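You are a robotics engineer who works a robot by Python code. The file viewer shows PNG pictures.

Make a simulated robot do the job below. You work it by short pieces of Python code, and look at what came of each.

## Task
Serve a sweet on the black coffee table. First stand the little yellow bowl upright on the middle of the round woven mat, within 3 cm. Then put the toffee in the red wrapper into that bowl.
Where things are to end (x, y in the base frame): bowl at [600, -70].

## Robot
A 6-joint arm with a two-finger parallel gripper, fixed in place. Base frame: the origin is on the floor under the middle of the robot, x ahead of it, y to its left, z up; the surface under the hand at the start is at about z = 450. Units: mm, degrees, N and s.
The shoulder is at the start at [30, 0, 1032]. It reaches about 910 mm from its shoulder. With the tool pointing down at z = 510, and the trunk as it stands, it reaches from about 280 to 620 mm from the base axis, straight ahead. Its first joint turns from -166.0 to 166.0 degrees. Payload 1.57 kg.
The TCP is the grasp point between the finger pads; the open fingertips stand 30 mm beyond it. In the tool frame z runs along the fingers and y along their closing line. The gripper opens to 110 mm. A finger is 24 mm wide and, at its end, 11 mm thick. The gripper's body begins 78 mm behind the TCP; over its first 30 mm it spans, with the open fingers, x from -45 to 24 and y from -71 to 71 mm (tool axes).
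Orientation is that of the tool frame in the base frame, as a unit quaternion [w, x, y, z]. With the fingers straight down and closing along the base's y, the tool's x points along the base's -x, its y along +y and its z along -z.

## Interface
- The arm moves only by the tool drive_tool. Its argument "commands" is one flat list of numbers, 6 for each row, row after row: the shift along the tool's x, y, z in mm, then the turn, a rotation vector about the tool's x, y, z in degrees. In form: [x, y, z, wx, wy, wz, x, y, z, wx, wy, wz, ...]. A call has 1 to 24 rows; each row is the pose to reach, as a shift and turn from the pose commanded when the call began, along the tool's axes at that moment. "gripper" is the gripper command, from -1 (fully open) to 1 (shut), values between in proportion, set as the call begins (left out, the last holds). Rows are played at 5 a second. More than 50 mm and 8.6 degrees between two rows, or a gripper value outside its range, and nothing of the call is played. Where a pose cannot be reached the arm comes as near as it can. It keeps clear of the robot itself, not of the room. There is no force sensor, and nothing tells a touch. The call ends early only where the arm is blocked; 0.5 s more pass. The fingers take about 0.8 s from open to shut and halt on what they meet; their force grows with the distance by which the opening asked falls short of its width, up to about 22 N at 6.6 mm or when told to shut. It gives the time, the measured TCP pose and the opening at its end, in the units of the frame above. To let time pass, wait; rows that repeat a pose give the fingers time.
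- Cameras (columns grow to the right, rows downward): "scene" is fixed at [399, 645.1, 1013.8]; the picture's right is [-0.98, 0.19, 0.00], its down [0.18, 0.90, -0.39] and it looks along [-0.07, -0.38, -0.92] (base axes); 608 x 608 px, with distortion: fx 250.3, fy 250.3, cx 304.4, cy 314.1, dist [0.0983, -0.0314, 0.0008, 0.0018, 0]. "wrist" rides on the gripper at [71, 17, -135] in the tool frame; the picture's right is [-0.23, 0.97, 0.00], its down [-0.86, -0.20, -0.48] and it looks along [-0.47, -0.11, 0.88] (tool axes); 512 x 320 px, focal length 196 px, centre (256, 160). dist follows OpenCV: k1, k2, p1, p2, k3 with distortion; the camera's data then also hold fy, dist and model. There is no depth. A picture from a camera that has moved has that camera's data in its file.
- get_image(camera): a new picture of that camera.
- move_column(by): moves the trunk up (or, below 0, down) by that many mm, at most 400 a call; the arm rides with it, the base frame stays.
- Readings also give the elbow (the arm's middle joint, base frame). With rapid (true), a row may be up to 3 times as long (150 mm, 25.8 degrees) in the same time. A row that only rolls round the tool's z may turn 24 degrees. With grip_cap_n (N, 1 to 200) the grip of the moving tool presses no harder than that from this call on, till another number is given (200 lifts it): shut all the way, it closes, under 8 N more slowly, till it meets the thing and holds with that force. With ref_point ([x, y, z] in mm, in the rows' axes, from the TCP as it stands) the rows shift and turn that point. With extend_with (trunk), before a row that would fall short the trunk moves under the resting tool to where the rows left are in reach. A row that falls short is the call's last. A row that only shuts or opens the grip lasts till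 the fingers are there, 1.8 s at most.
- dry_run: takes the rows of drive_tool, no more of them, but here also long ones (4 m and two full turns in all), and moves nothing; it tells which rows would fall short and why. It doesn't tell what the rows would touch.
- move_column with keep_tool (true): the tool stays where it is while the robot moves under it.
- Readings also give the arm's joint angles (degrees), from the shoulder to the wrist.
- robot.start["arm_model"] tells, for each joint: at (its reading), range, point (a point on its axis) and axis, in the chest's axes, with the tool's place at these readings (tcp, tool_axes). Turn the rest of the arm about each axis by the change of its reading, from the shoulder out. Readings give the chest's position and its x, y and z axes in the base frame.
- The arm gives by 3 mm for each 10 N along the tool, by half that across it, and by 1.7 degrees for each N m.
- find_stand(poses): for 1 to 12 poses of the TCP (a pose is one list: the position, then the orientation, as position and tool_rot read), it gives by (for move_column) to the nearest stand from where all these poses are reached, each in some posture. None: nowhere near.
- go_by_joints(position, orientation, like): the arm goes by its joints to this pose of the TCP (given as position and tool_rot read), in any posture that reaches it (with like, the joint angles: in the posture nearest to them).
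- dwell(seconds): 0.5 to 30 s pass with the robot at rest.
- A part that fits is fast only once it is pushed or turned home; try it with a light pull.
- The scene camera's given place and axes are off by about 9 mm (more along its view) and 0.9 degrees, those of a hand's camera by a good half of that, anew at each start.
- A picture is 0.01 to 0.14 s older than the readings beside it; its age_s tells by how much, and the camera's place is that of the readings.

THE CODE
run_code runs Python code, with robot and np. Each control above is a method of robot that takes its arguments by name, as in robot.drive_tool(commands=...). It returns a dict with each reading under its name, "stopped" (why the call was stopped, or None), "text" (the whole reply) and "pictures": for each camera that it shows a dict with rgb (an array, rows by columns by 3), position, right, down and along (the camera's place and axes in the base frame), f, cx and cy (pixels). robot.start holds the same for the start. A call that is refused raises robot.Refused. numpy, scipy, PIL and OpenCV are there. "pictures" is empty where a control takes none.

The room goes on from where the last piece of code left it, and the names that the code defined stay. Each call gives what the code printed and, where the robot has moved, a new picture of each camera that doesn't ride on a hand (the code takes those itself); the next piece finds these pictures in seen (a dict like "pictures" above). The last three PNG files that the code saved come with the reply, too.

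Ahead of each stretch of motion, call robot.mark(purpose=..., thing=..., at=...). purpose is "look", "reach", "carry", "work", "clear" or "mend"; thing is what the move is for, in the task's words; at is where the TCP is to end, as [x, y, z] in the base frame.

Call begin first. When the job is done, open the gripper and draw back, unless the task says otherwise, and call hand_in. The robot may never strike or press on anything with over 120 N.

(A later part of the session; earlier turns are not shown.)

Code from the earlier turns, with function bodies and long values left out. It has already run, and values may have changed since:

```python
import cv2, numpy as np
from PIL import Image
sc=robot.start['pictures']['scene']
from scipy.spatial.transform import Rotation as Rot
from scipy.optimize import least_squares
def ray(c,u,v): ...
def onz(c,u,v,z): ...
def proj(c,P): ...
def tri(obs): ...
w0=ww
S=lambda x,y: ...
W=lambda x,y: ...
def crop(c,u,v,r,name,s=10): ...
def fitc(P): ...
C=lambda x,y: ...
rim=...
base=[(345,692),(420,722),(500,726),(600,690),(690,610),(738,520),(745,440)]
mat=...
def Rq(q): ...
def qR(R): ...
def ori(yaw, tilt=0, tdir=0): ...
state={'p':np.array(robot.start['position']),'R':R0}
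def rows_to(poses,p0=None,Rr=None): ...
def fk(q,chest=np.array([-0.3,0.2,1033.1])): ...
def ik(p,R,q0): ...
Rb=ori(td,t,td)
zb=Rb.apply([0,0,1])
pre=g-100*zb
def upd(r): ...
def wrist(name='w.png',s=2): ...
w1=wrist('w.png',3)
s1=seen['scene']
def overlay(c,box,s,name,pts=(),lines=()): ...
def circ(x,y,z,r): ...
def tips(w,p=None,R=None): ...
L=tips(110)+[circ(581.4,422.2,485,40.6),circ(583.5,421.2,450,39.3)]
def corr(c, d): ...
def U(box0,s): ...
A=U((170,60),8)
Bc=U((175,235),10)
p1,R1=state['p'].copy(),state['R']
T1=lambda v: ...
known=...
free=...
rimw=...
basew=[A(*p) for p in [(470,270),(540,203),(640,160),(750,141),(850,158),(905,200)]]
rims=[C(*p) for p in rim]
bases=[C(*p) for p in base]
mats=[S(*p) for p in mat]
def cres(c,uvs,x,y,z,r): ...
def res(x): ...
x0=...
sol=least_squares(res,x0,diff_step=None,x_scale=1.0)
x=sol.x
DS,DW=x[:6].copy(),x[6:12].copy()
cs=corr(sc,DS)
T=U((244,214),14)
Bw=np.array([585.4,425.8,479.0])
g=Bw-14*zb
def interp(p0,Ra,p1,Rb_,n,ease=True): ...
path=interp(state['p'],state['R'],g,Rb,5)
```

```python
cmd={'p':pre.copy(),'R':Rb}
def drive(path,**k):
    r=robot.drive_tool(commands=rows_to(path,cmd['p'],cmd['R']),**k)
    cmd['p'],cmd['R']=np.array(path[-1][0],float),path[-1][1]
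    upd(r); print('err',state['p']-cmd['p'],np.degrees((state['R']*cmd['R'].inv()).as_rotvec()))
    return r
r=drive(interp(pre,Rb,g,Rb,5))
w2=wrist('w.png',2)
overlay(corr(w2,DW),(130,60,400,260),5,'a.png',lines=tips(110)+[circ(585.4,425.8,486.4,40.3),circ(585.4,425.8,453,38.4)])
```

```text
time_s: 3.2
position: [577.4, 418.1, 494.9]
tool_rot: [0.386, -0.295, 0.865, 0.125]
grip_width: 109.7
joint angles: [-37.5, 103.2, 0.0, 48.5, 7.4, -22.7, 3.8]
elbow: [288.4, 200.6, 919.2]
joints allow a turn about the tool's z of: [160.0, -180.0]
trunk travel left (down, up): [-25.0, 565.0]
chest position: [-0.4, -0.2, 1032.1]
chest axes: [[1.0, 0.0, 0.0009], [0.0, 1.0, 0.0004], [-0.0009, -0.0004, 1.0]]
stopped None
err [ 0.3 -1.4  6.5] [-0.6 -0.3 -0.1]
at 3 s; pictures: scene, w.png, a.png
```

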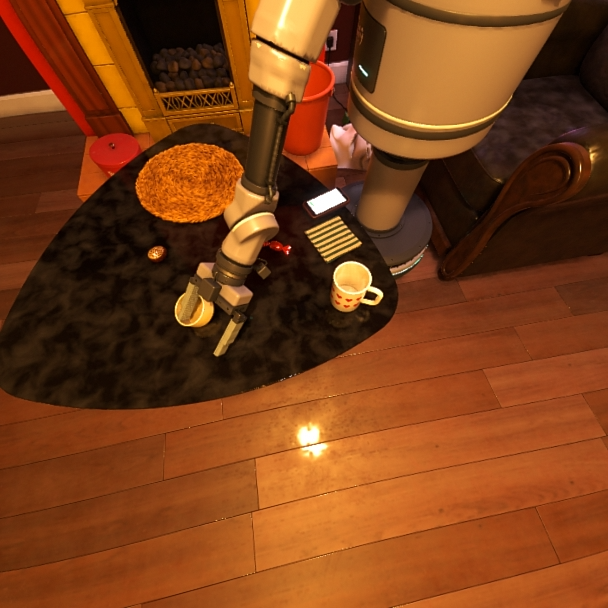

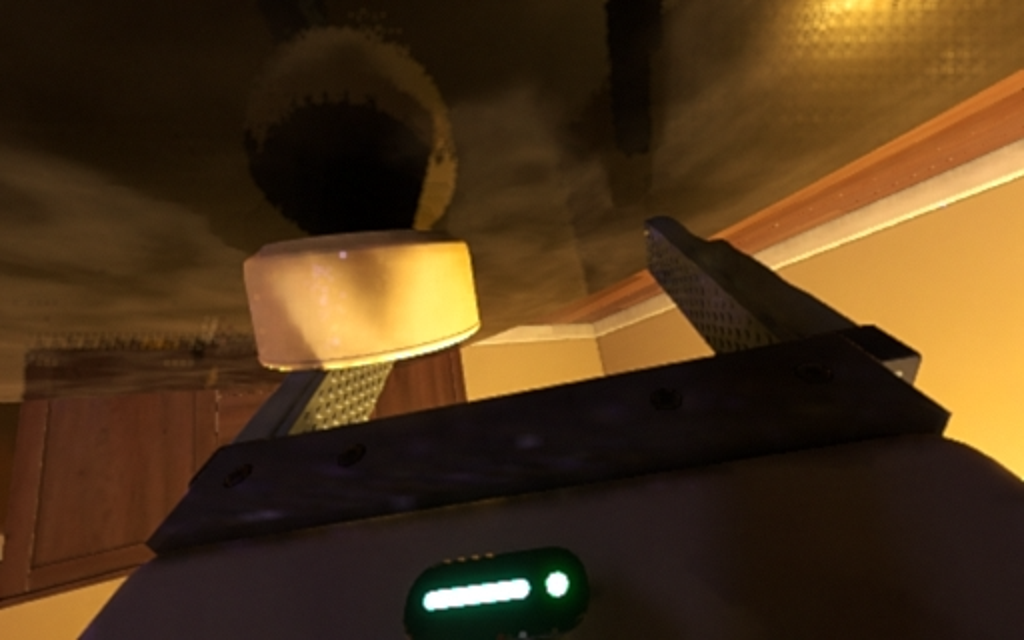

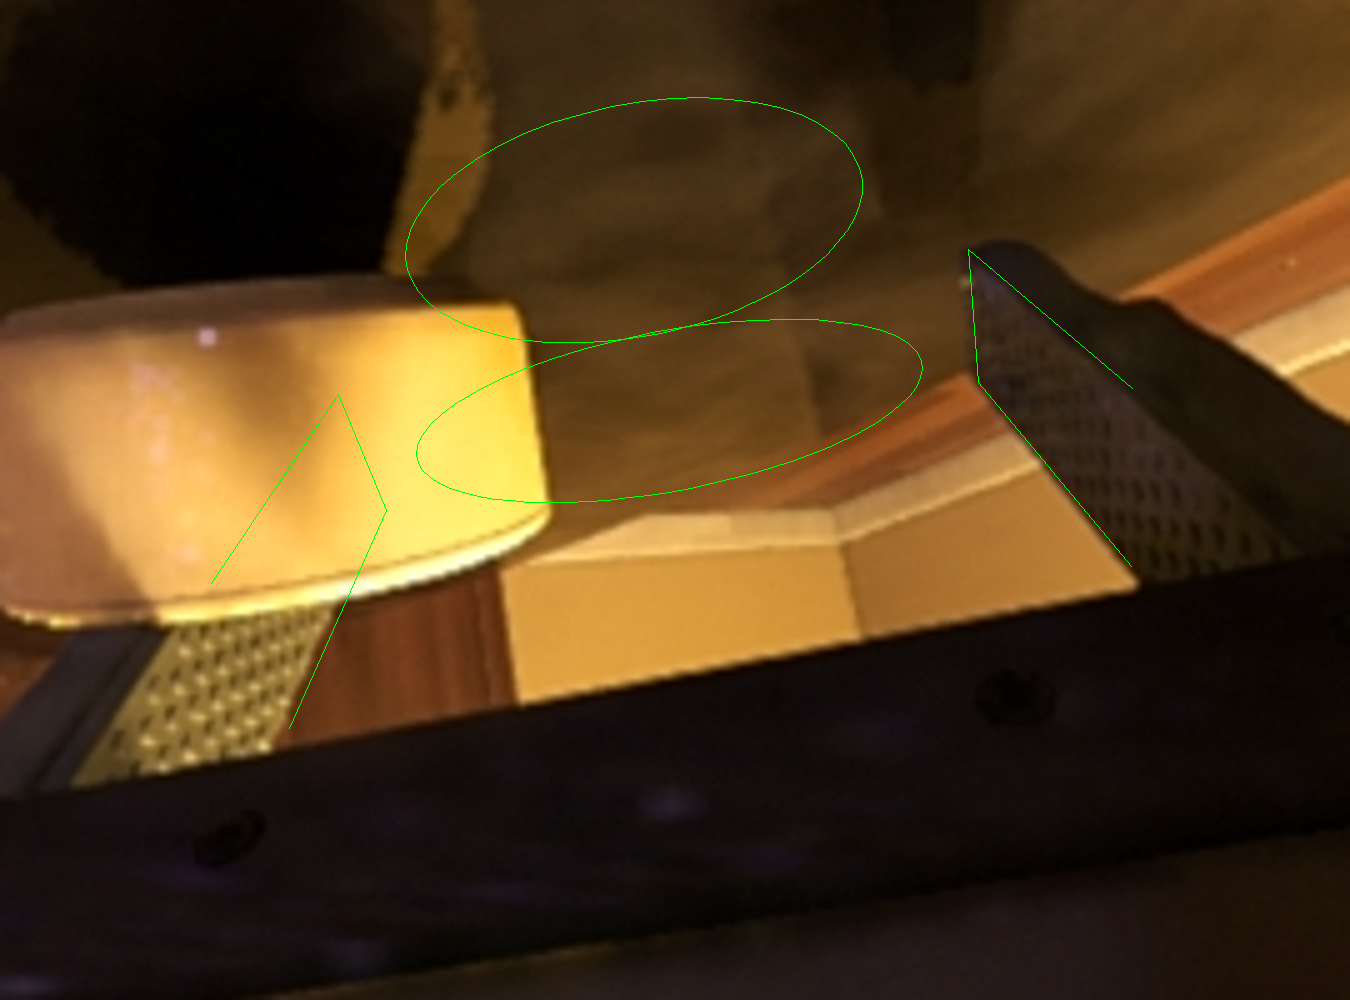

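```python
s2=seen['scene']
overlay(corr(s2,DS),(160,250,280,370),10,'a.png',lines=tips(110)+[circ(585.4,425.8,486.4,40.3)])
overlay(corr(w2,DW),(100,0,280,230),6,'b.png')
print(np.array(rows_to(interp(pre,Rb,g,Rb,5),pre,Rb)).reshape(-1,6))
print(r['text'], s2['age_s'], w2['age_s'])
w3=wrist('w.png',2)
```

```text
[[ -0.8   0.1  15.8   0.    0.    0. ]
 [ -1.9   0.2  39.    0.    0.    0. ]
 [ -3.2   0.4  64.7   0.    0.    0. ]
 [ -4.3   0.5  87.9   0.    0.    0. ]
 [ -5.1   0.6 103.7   0.    0.    0. ]]
time_s: 3.2
position: [577.4, 418.1, 494.9]
tool_rot: [0.386, -0.295, 0.865, 0.125]
grip_width: 109.7
joint angles: [-37.5, 103.2, 0.0, 48.5, 7.4, -22.7, 3.8]
elbow: [288.4, 200.6, 919.2]
joints allow a turn about the tool's z of: [160.0, -180.0]
trunk travel left (down, up): [-25.0, 565.0]
chest position: [-0.4, -0.2, 1032.1]
chest axes: [[1.0, 0.0, 0.0009], [0.0, 1.0, 0.0004], [-0.0009, -0.0004, 1.0]] 0.1 0.044
at 3 s; pictures: a.png, b.png, w.png
```

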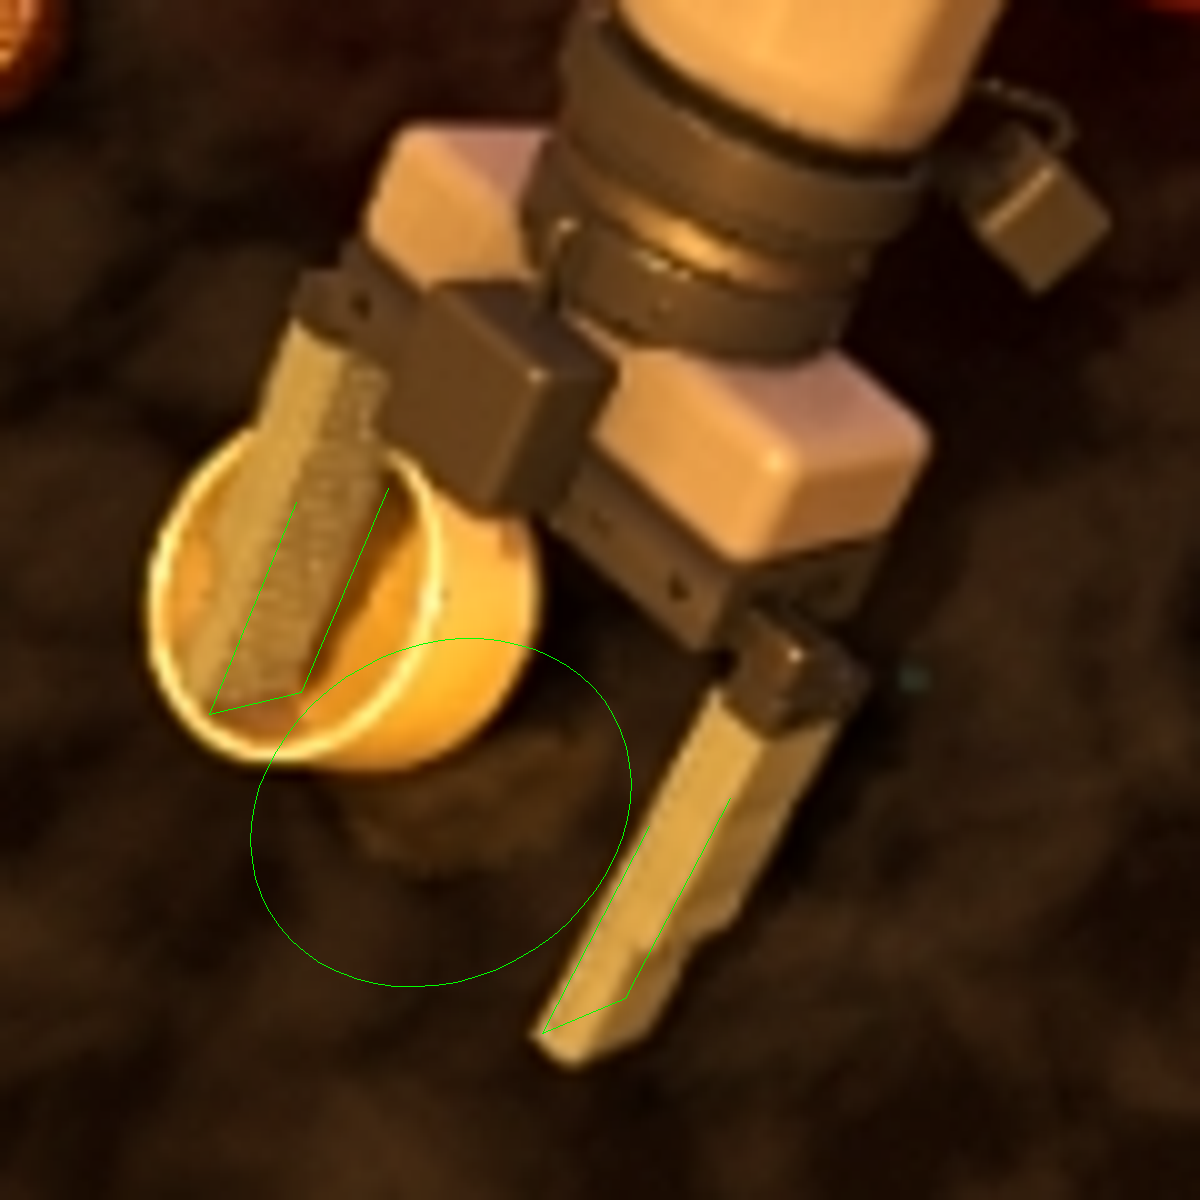

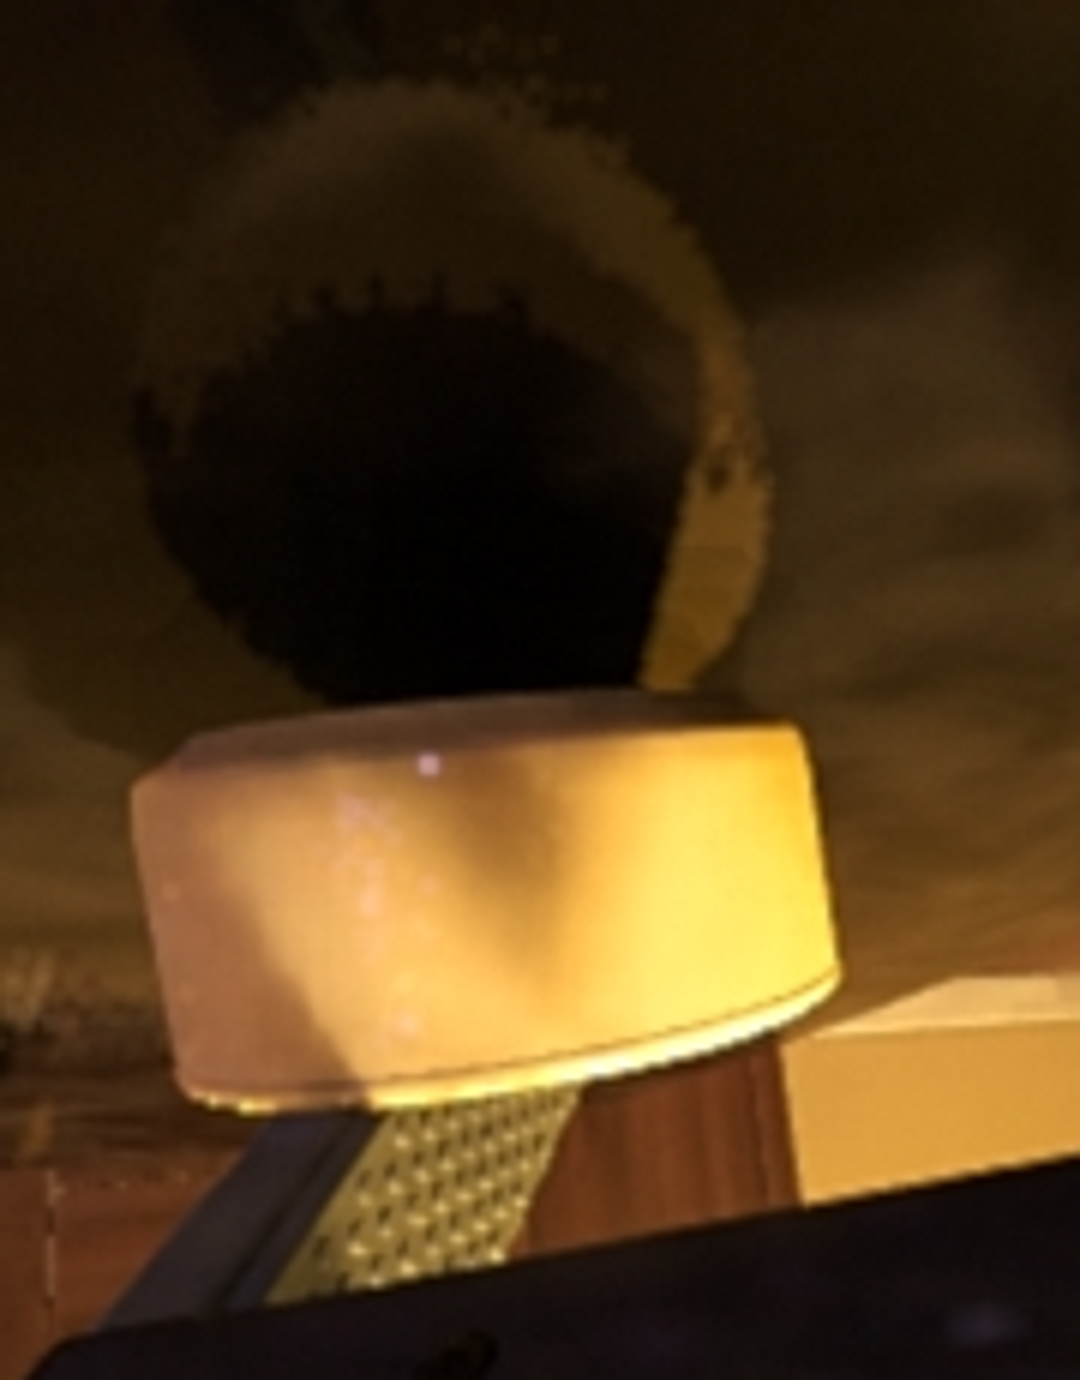

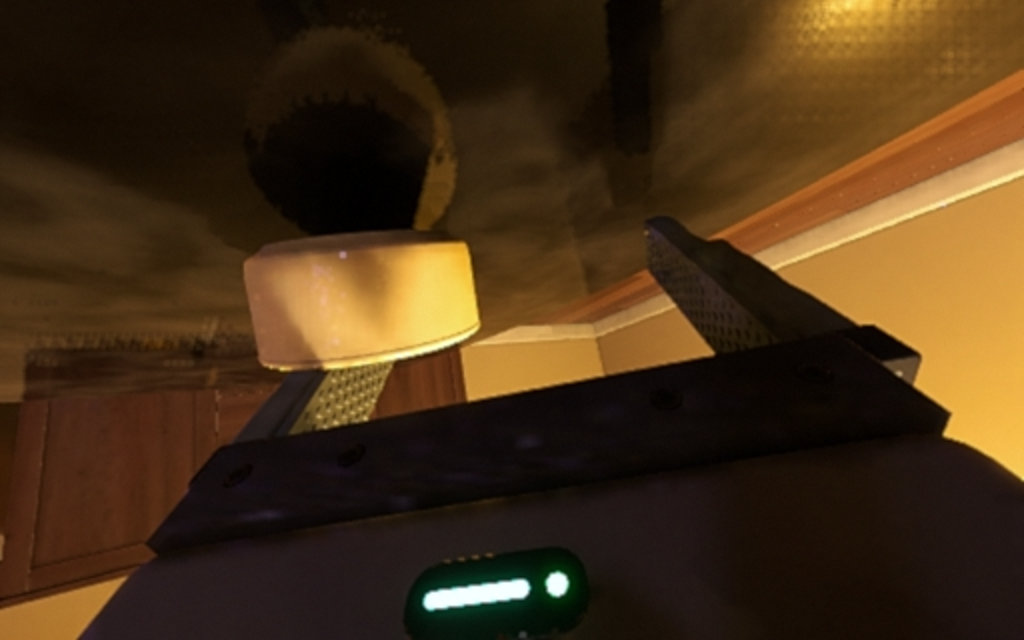

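```python
A2=U((160,250),10); B2=U((100,0),6)
rs=[A2(*p) for p in [(245,430),(185,490),(150,560),(147,620),(175,705),(230,752),(290,763),(370,725),(425,650),(442,570),(425,490)]]
bs=[A2(*p) for p in [(380,771),(450,745),(510,680),(541,600),(532,530)]]
rw=[B2(*p) for p in [(178,1085),(215,1110),(300,1117),(450,1105),(600,1075),(750,1030),(820,998),(840,972)]]
bw=[B2(*p) for p in [(132,800),(300,772),(500,755),(700,735),(800,728)]]
def ring(c0,n,h,r):
    n=n/np.linalg.norm(n); e1=np.cross(n,[0,1,0]);e1/=np.linalg.norm(e1);e2=np.cross(n,e1)
    a=np.linspace(0,2*np.pi,721)[:,None]; return c0+h*n+r*(np.cos(a)*e1+np.sin(a)*e2)
def rres(c,uvs,Pw):
    P=proj(c,Pw); out=[]
    for uv in uvs:
        i=np.argmin(np.linalg.norm(P[:-1]-uv,axis=1)); t=P[i+1]-P[i-1 if i else -2]; n=np.array([t[1],-t[0]])/np.linalg.norm(t)
        out.append((uv-P[i])@n)
    return np.array(out)
cs2,cw2=corr(s2,DS),corr(w2,DW)
def f(x):
    n=np.array([x[3],x[4],1.])
    return np.r_[rres(cs2,rs,ring(x[:3],n,34,40.6)),rres(cs2,bs,ring(x[:3],n,4,38.6)),rres(cw2,rw,ring(x[:3],n,34,40.3)),.5*rres(cw2,bw,ring(x[:3],n,4,38.6))]
so=least_squares(f,[600,360,468,.4,.2]); xx=so.x; n=np.array([xx[3],xx[4],1]);n/=np.linalg.norm(n)
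print(xx[:3],n*100,np.degrees(np.arccos(n[2])),np.degrees(np.arctan2(n[1],n[0])),np.abs(so.fun).max())
rg=ring(xx[:3],n,0,35); piv=rg[np.argmin(rg[:,2])]; print('pivot',piv)
hd=np.r_[n[:2]/np.linalg.norm(n[:2]),0]; print('settles at',piv-35*hd)
print('tip',[state['p']+state['R'].apply([a,b,30]) for a in(-12,12) for b in(-55,-66)])
overlay(cs2,(160,250,280,370),8,'a.png',lines=[ring(xx[:3],n,34,40.6),ring(xx[:3],n,4,38.6)])
overlay(cw2,(100,60,280,230),5,'b.png',lines=[ring(xx[:3],n,34,40.6),ring(xx[:3],n,4,38.6)])
```

```text
[598.2 365.1 465.2] [37.1 17.  91.3] 24.081852485561623 24.648969072998867 1.5702259365848183
pivot [627.3 378.3 451. ]
settles at [595.5 363.7 451. ]
tip [array([634.9, 392.7, 484.3]), array([641.6, 383.9, 484.4]), array([622.3, 382.7, 466.5]), array([628.9, 374. , 466.6])]
at 3 s; pictures: a.png, b.png
```

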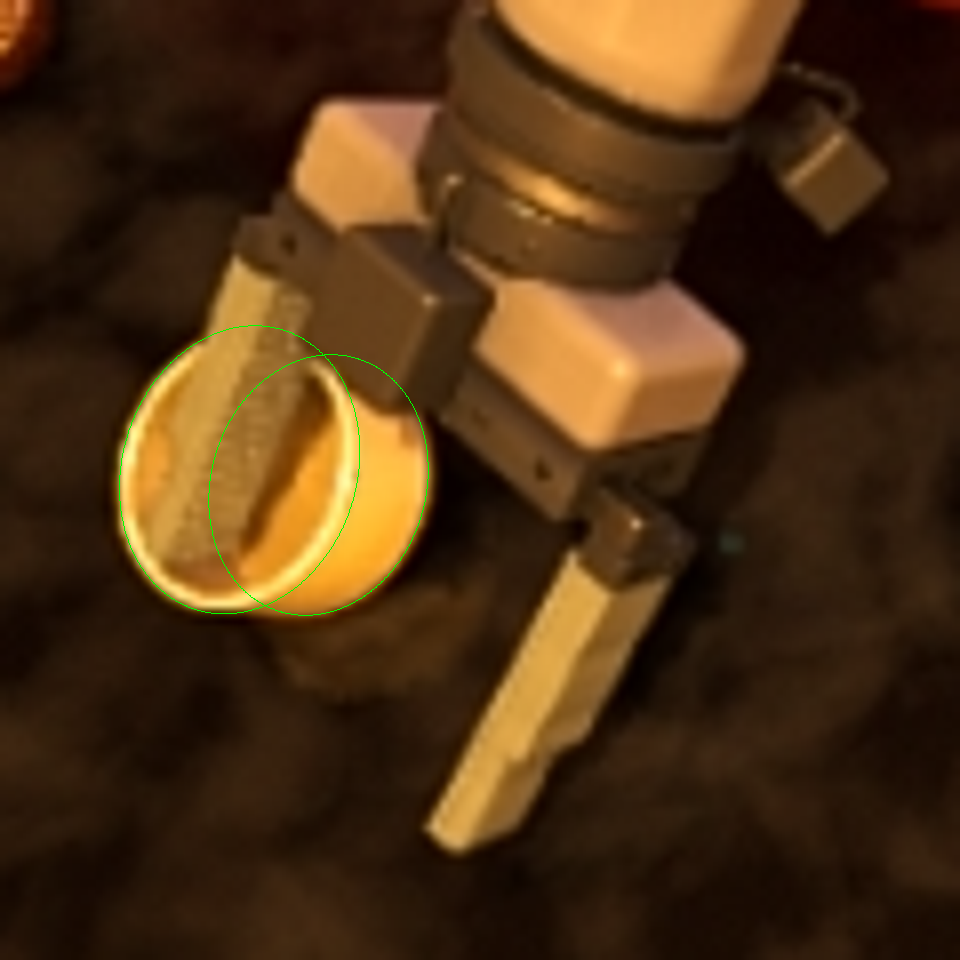

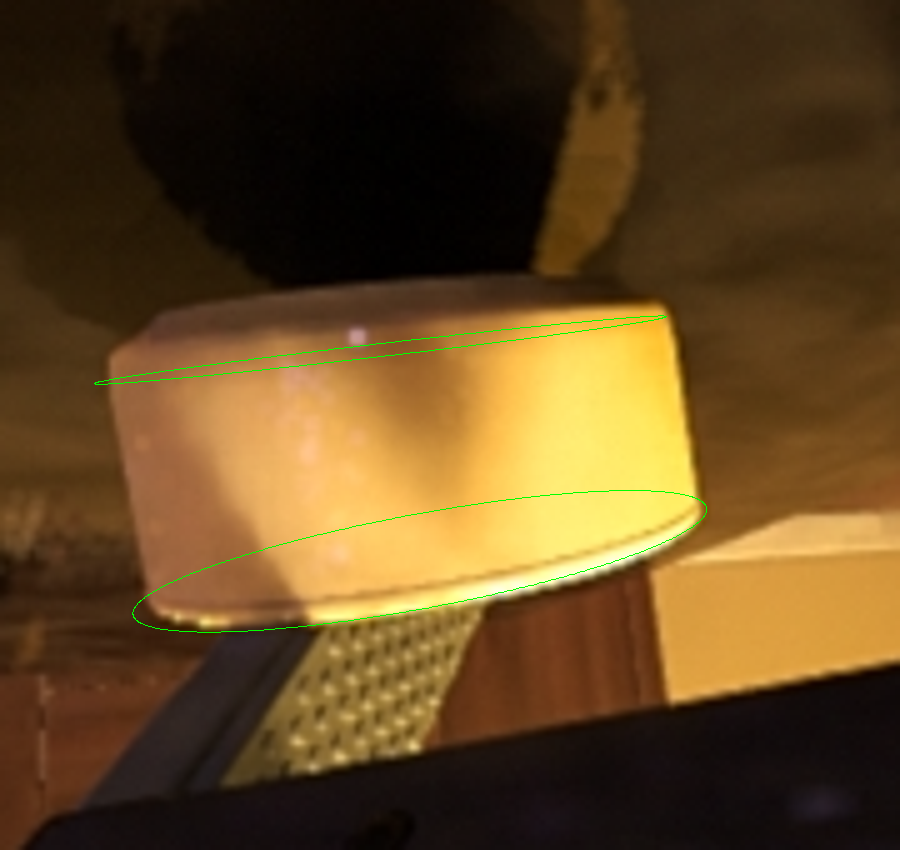

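```python
base_=g+[0,0,7]
path=[(base_-d*zb,Rb) for d in (1,5,10,15,21,28,38,52,64,70)]
robot.mark(purpose='mend',thing='little yellow bowl',at=[float(v) for v in path[-1][0]])
r=drive(path)
w3=wrist('w.png',2)
```

```text
time_s: 5.5
position: [535.0, 387.9, 542.4]
tool_rot: [0.384, -0.293, 0.866, 0.131]
grip_width: 110.1
joint angles: [-37.5, 88.6, 0.0, 77.4, 10.2, -39.3, 10.2]
elbow: [301.4, 213.5, 1004.3]
joints allow a turn about the tool's z of: [160.0, -180.0]
trunk travel left (down, up): [-25.0, 565.0]
chest position: [0.7, 0.7, 1031.3]
chest axes: [[1.0, 0.0, 0.0], [0.0, 1.0, 0.0], [0.0, 0.0, 1.0]]
stopped None
err [-0.8  0.   0.2] [0.  0.2 0. ]
at 5 s; pictures: scene, w.png
```

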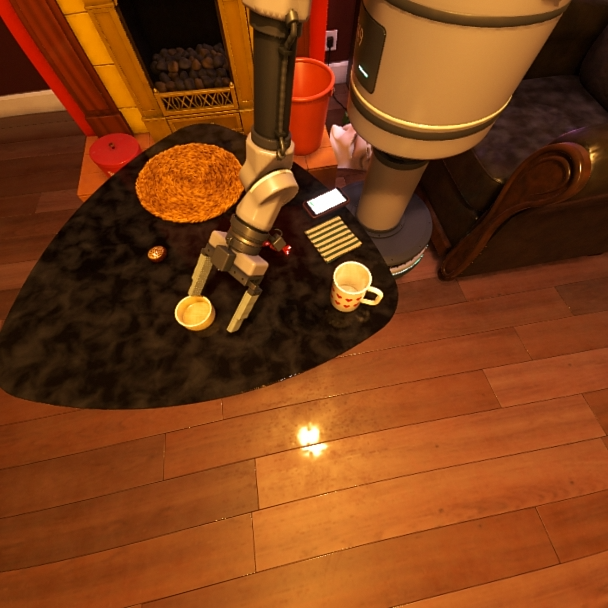

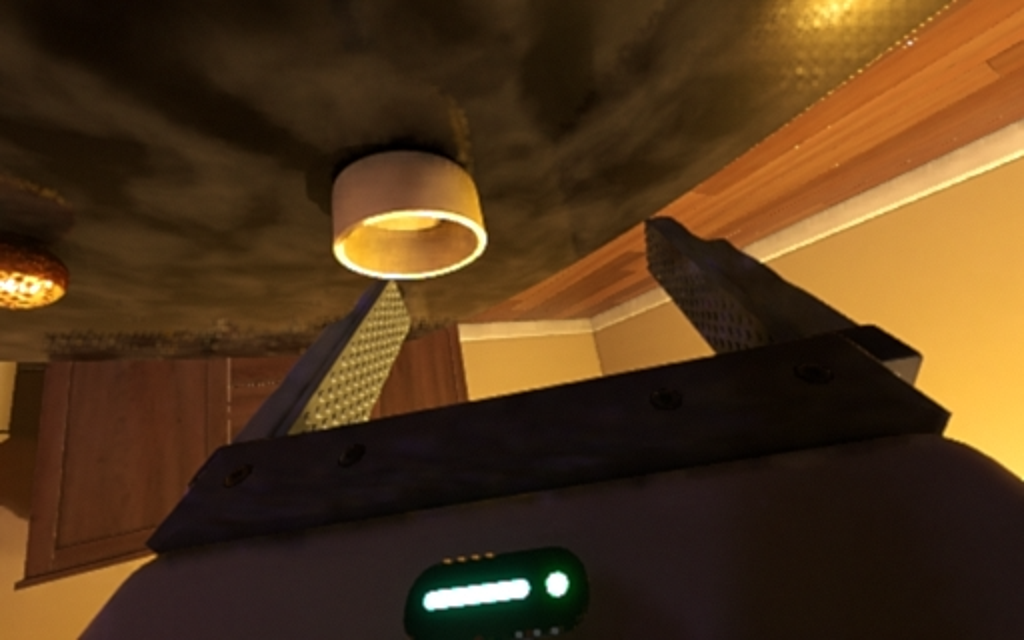

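```python
s3=seen['scene']
def outline(c,seed,thr=110,ch=0,s=6,r=60):
    u,v=int(seed[0]),int(seed[1]); x0,y0=max(u-r,0),max(v-r,0)
    im=cv2.resize(c['rgb'][y0:v+r,x0:u+r],None,fx=s,fy=s,interpolation=cv2.INTER_CUBIC)
    return im,(x0,y0)
L=[circ(595.5,363.7,486.4,40.3),circ(595.5,363.7,453.3,38.4)]
overlay(corr(s3,DS),(165,283,225,343),14,'a.png',lines=L)
overlay(corr(w3,DW),(150,60,260,150),10,'b.png',lines=L)
```

```text
at 5 s; pictures: a.png, b.png
```

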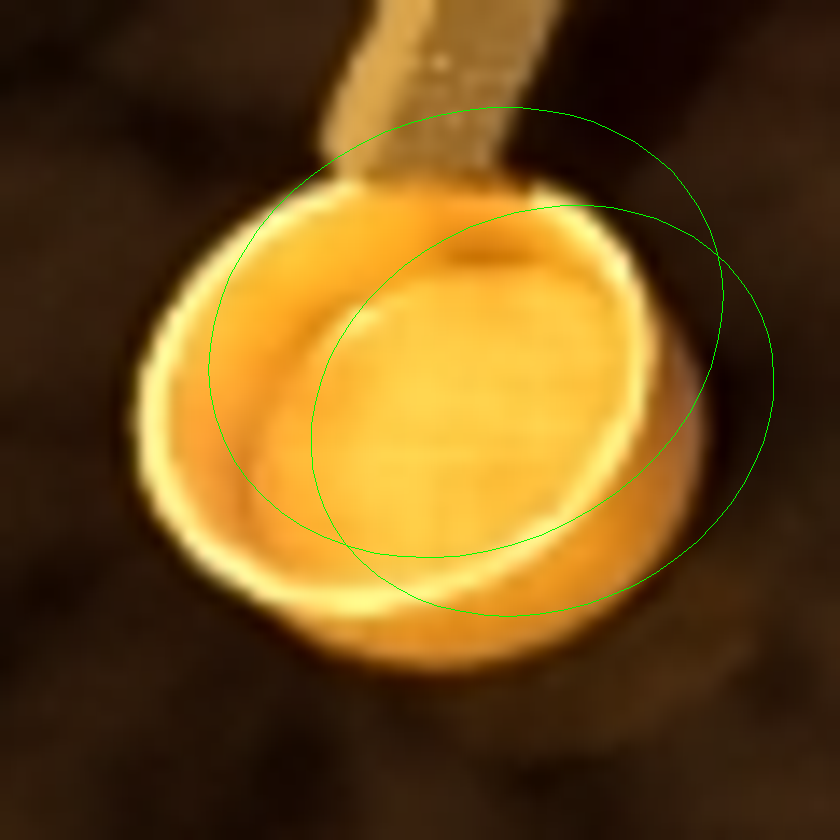

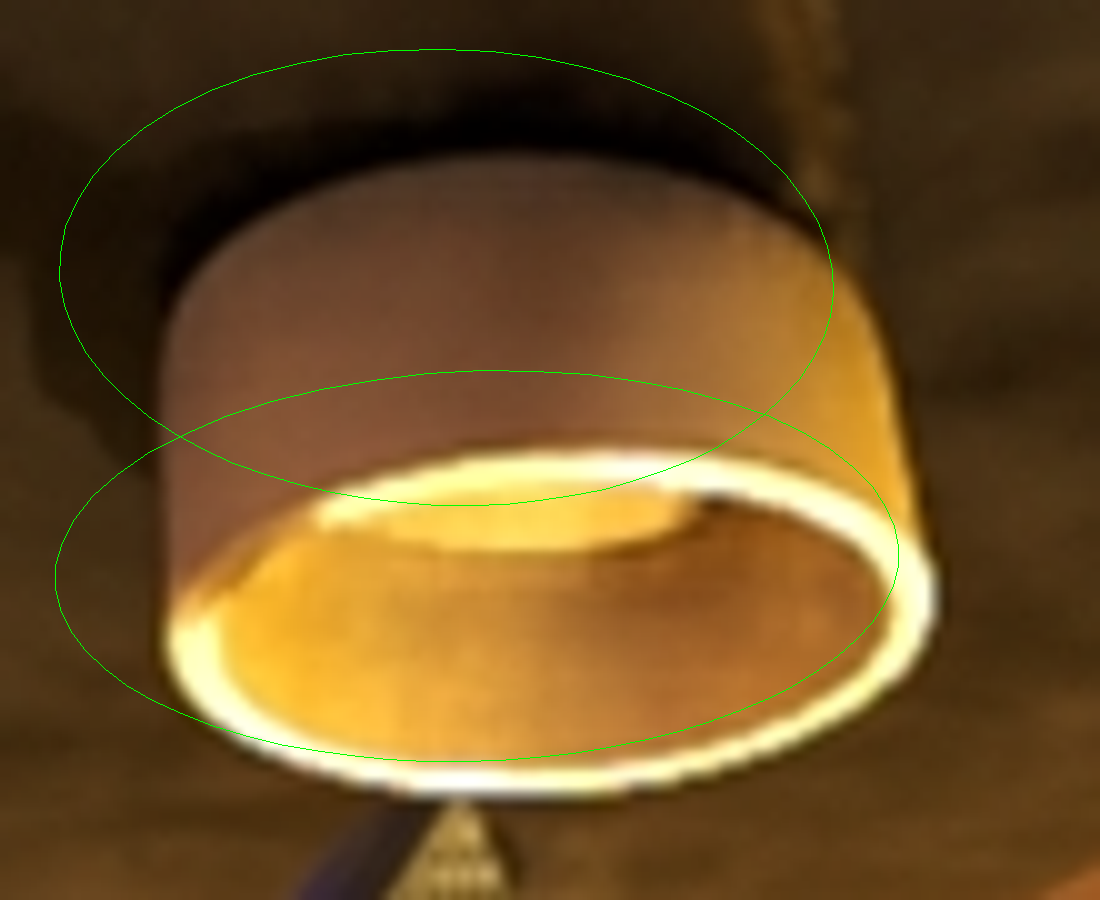

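```python
A3=U((165,283),14); B3=U((150,60),10)
rs=[A3(*p) for p in [(340,178),(250,225),(175,300),(135,400),(150,500),(220,580),(350,617),(480,585),(590,505),(648,410),(655,320),(620,235),(560,190)]]
rw=[B3(*p) for p in [(166,640),(200,715),(300,768),(480,800),(680,783),(830,727),(915,660),(937,590),(895,520),(780,468),(600,447),(430,462)]]
ri=[B3(*p) for p in [(222,640),(300,725),(500,766),(750,730),(885,610),(800,520),(700,492)]]
cs3,cw3=corr(s3,DS),corr(w3,DW)
so=least_squares(lambda x:np.r_[cres(cs3,rs,x[0],x[1],x[2],x[3]+.5),cres(cw3,rw,*x)],[605,375,486,40.3]); print(so.x,np.abs(so.fun).max())
print(fitc([onz(cs3,*p,486.4) for p in rs]),fitc([onz(cw3,*p,486.4) for p in rw]),fitc([onz(cw3,*p,486.4) for p in ri]))
Bw=np.array([so.x[0],so.x[1],479.0]); td2=np.degrees(np.arctan2(Bw[1],Bw[0]-30)); print(td2)
Rb2=ori(td2,48,td2); zb2=Rb2.apply([0,0,1]); g2=Bw-14*zb2
pre2=g2-68*zb2
print(pre2,g2,ik(g2,Rb2,state['q']))
path=interp(cmd['p'],cmd['R'],pre2,Rb2,3)
print(robot.dry_run(commands=rows_to(path+[(g2,Rb2)],cmd['p'],cmd['R']))['text'])
print([ (p+R.apply([12,-55,30])) for p,R in path])
```

```text
[605.7 373.  486.5  40.1] 1.0120587469076388
(array([606.6, 371.5,  40.3]), np.float64(0.6)) (array([606. , 373.4,  40.6]), np.float64(1.1)) (array([604.1, 372.7,  33.4]), np.float64(0.8))
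32.93826949314297
[554.6 339.8 533.9] [597.  367.3 488.4] (array([-32.9, 102.8,   0. ,  51.9,   6.6, -26.3,   6.7]), np.float64(1.1796119636642286e-13))
every row is in reach
[array([585.3, 337.6, 510.7]), array([591.8, 316.7, 507.3]), array([596.4, 301.4, 504.9])]
at 5 s; pictures: scene
```

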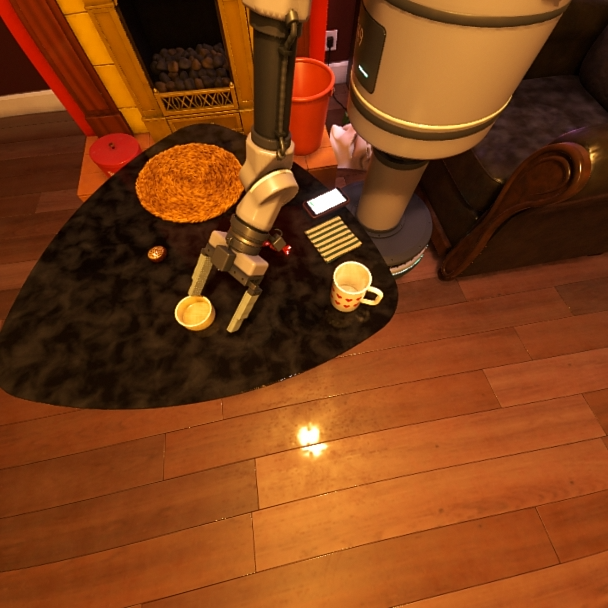

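```python
robot.mark(purpose='reach',thing='little yellow bowl',at=[float(v) for v in g2])
path=interp(cmd['p'],cmd['R'],pre2,Rb2,3)+[(g2-56*zb2,Rb2)]
r=drive(path)
w4=wrist('w.png',2)
L=tips(110)+[circ(Bw[0],Bw[1],486.4,40.3),circ(Bw[0],Bw[1],453.3,38.4)]
overlay(corr(w4,DW),(170,50,360,190),6,'a.png',lines=L)
```

```text
time_s: 6.7
position: [562.2, 343.1, 527.7]
tool_rot: [0.389, -0.26, 0.876, 0.118]
grip_width: 110.1
joint angles: [-32.7, 90.9, 0.0, 75.3, 9.3, -39.6, 10.7]
elbow: [316.3, 186.1, 989.2]
joints allow a turn about the tool's z of: [160.0, -180.0]
trunk travel left (down, up): [-25.0, 565.0]
chest position: [0.7, 0.6, 1031.3]
chest axes: [[1.0, 0.0, 0.0], [0.0, 1.0, 0.0001], [0.0, -0.0001, 1.0]]
stopped None
err [ 0.2 -1.6  1.9] [0.2 0.2 0.2]
at 7 s; pictures: scene, w.png, a.png
```

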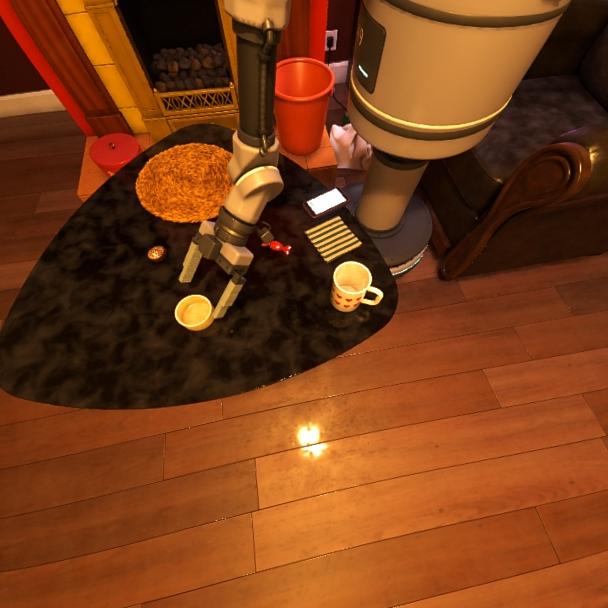

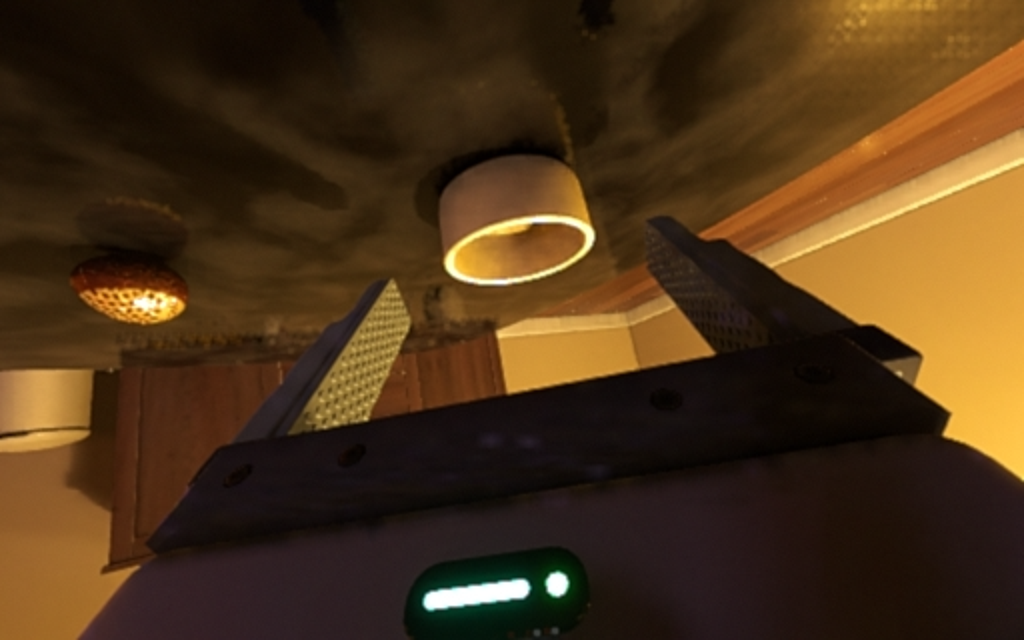

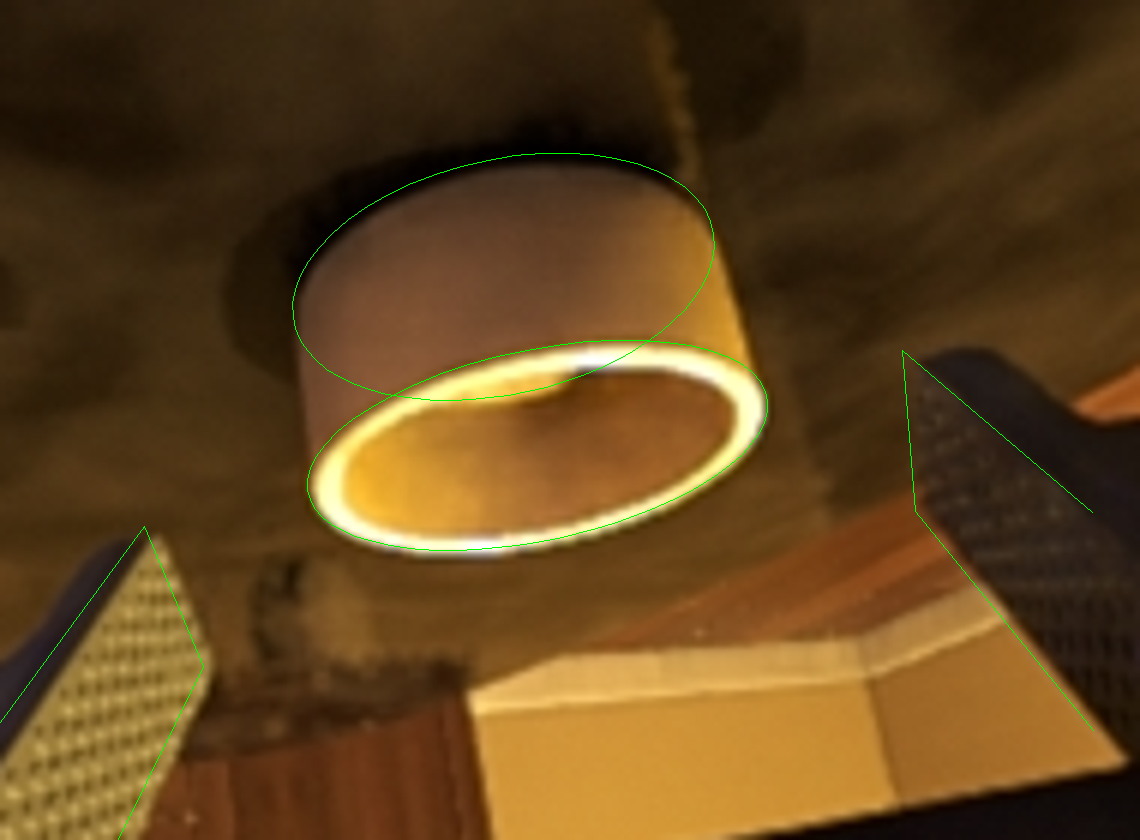

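```python
r=drive([(g2-d*zb2,Rb2) for d in (44,28,13,3,0)])
w5=wrist('w.png',2)
L=tips(110)+[circ(Bw[0],Bw[1],486.4,40.3),circ(Bw[0],Bw[1],453.3,38.4)]
overlay(corr(w5,DW),(170,50,360,190),6,'a.png',lines=L)
```

```text
time_s: 8.1
position: [595.2, 365.7, 489.4]
tool_rot: [0.388, -0.259, 0.877, 0.117]
grip_width: 110.1
joint angles: [-32.8, 102.2, 0.0, 52.9, 5.8, -26.5, 7.5]
elbow: [307.5, 178.6, 922.1]
joints allow a turn about the tool's z of: [160.0, -180.0]
trunk travel left (down, up): [-25.0, 565.0]
chest position: [0.7, 0.7, 1031.3]
chest axes: [[1.0, 0.0, 0.0], [0.0, 1.0, 0.0], [0.0, 0.0, 1.0]]
stopped None
err [-1.8 -1.6  1. ] [0.1 0.3 0.1]
at 8 s; pictures: scene, w.png, a.png
```

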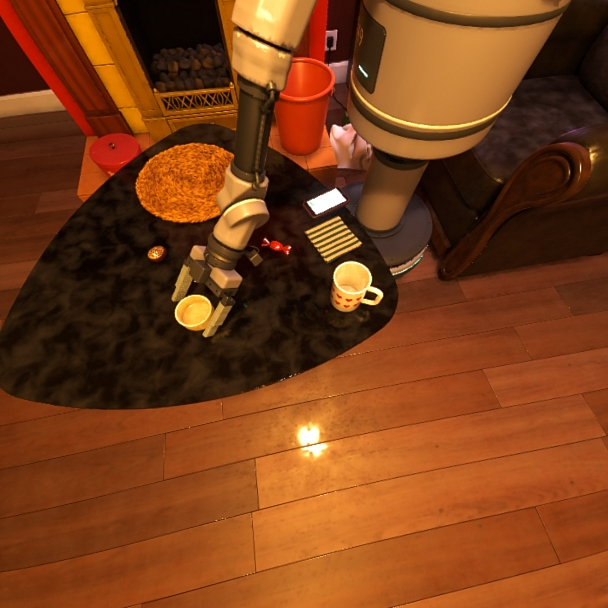

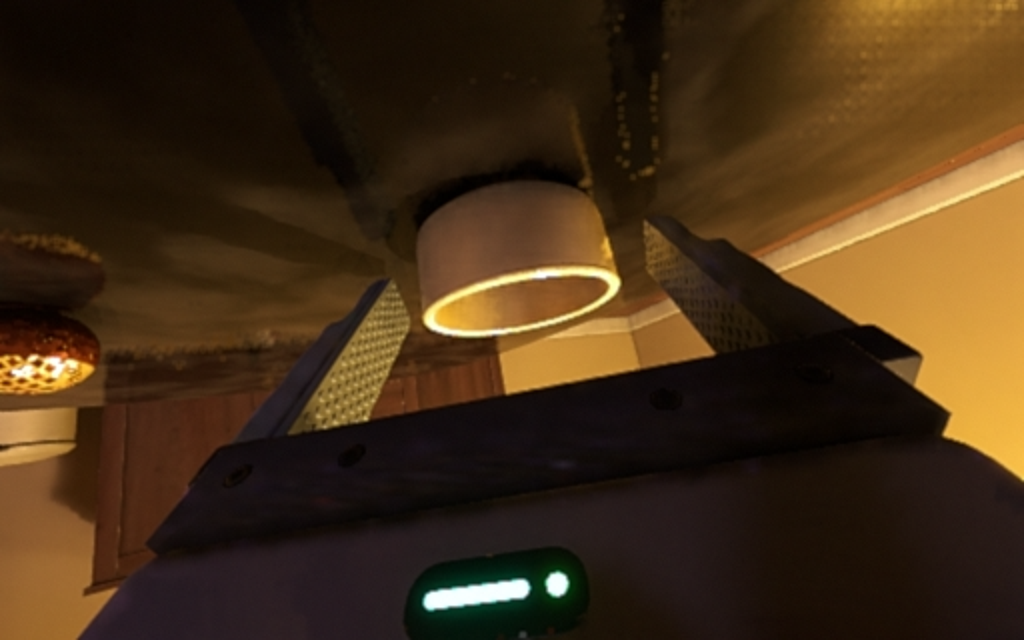

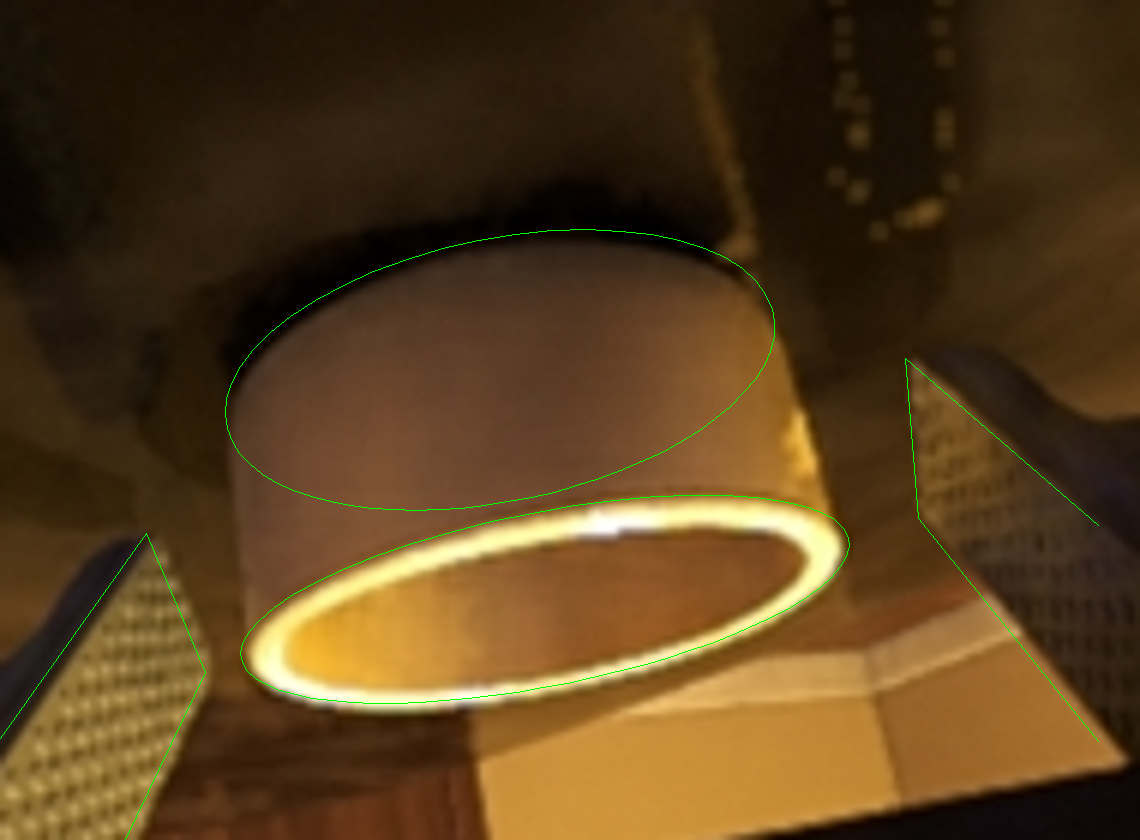

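```python
r=drive([(g2,Rb2)],gripper=1)
w6=wrist('w.png',2)
pg,Rg=state['p'].copy(),state['R']
L=tips(r['grip_width'])+[circ(Bw[0],Bw[1],486.4,40.3),circ(Bw[0],Bw[1],453.3,38.4)]
overlay(corr(w6,DW),(170,50,360,190),6,'a.png',lines=L)
```

```text
time_s: 9.4
position: [595.2, 365.7, 489.5]
tool_rot: [0.389, -0.261, 0.875, 0.117]
grip_width: 77.3
joint angles: [-32.9, 102.3, 0.0, 53.0, 6.3, -26.9, 7.2]
elbow: [307.5, 178.6, 922.1]
joints allow a turn about the tool's z of: [160.0, -180.0]
trunk travel left (down, up): [-25.0, 565.0]
chest position: [0.7, 0.7, 1031.3]
chest axes: [[1.0, 0.0, 0.0], [0.0, 1.0, 0.0], [0.0, 0.0, 1.0]]
stopped None
err [-1.8 -1.6  1.1] [0.1 0.1 0.3]
at 9 s; pictures: scene, w.png, a.png
```

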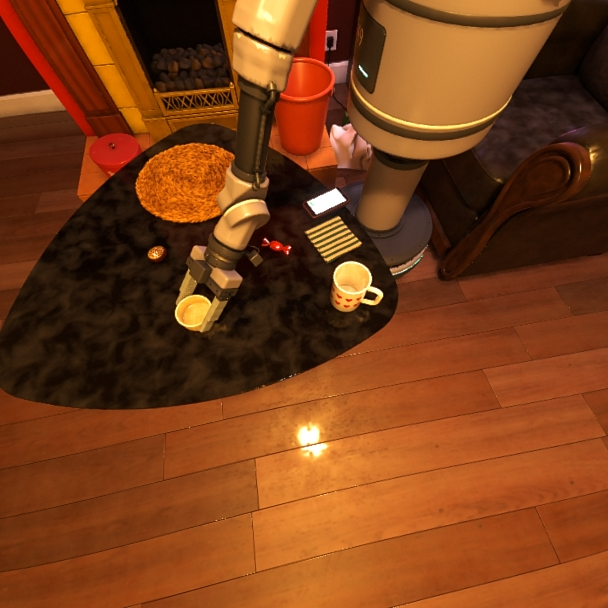

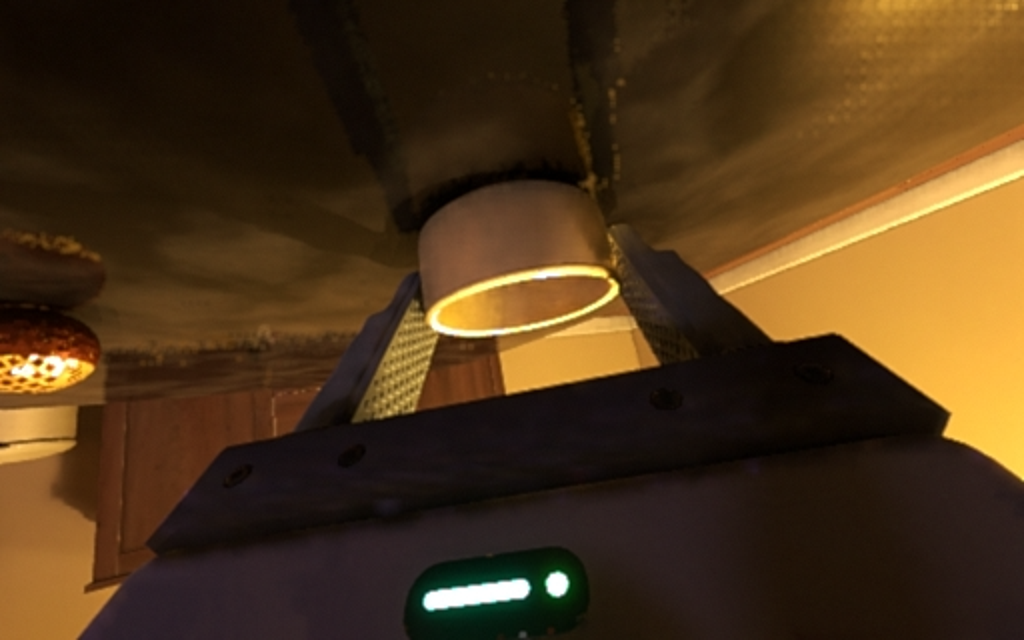

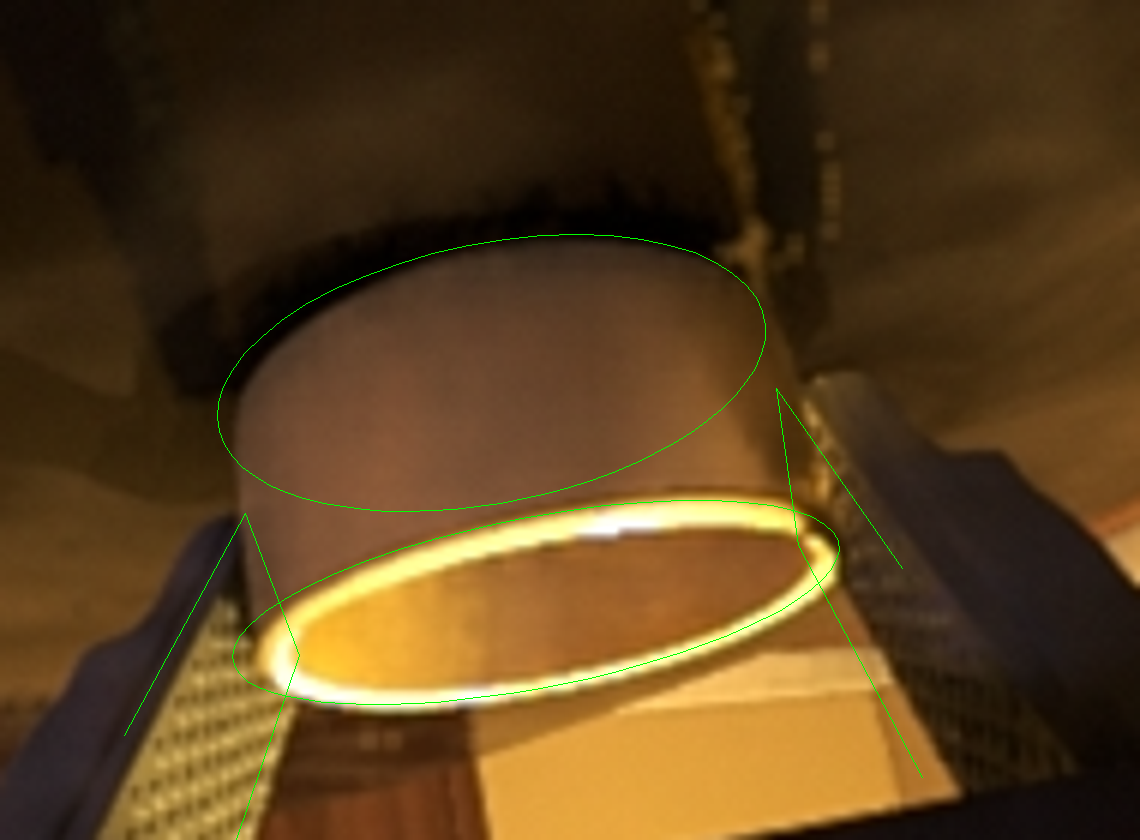

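```python
M=np.array([601.,-70.])
ta=np.degrees(np.arctan2(M[1],M[0]-30)); Rm=ori(ta,48,ta)
off=Rg.inv().apply(np.array([Bw[0]+.5,Bw[1]+.5,451.8])-pg); print('bowl base in tool',off)
def tcp_for(b,R): return np.array(b)-R.apply(off)
b0=cmd['p']+Rb2.apply(off)
N=15; path=[]
ss=[0,.015,.06,.14,.235,.335,.435,.535,.635,.73,.82,.9,.96,.99,1.]
hz=[8,25,42,53,58,60,60,60,60,58,55,50,43,35,30]
for s,h in zip(ss,hz):
    a=td2+(ta-td2)*s; R=ori(a,48,a)
    b=np.r_[b0[:2]+(M-b0[:2])*s,451.8+h]
    path.append((tcp_for(b,R),R))
print(np.linalg.norm(np.diff([p for p,_ in path],axis=0),axis=1))
d=robot.dry_run(commands=rows_to(path,cmd['p'],cmd['R'])); print(d['text'])
if d['text'].startswith('every'):
    robot.mark(purpose='carry',thing='little yellow bowl',at=[float(v) for v in tcp_for([*M,457],Rm)])
    r=drive(path)
    w7=wrist('w.png',3)
```

```text
bowl base in tool [19.   0.4 35.2]
[18.2 26.  36.7 41.8 43.7 43.6 43.6 43.6 41.4 39.3 35.2 27.1 15.3  6.6]
every row is in reach
time_s: 12.9
position: [587.0, -69.6, 520.2]
tool_rot: [0.405, 0.059, 0.912, -0.026]
grip_width: 77.3
joint angles: [7.0, 89.3, 0.0, 90.5, 14.9, -55.6, 14.9]
elbow: [373.5, -43.4, 1003.6]
joints allow a turn about the tool's z of: [150.0, -180.0]
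trunk travel left (down, up): [-25.0, 565.0]
chest position: [0.7, 0.8, 1031.3]
chest axes: [[1.0, 0.0, -0.0001], [0.0, 1.0, -0.0001], [0.0001, 0.0001, 1.0]]
stopped None
err [-0.6 -0.8  0.7] [ 0.   0.1 -0.4]
at 13 s; pictures: scene, w.png
```

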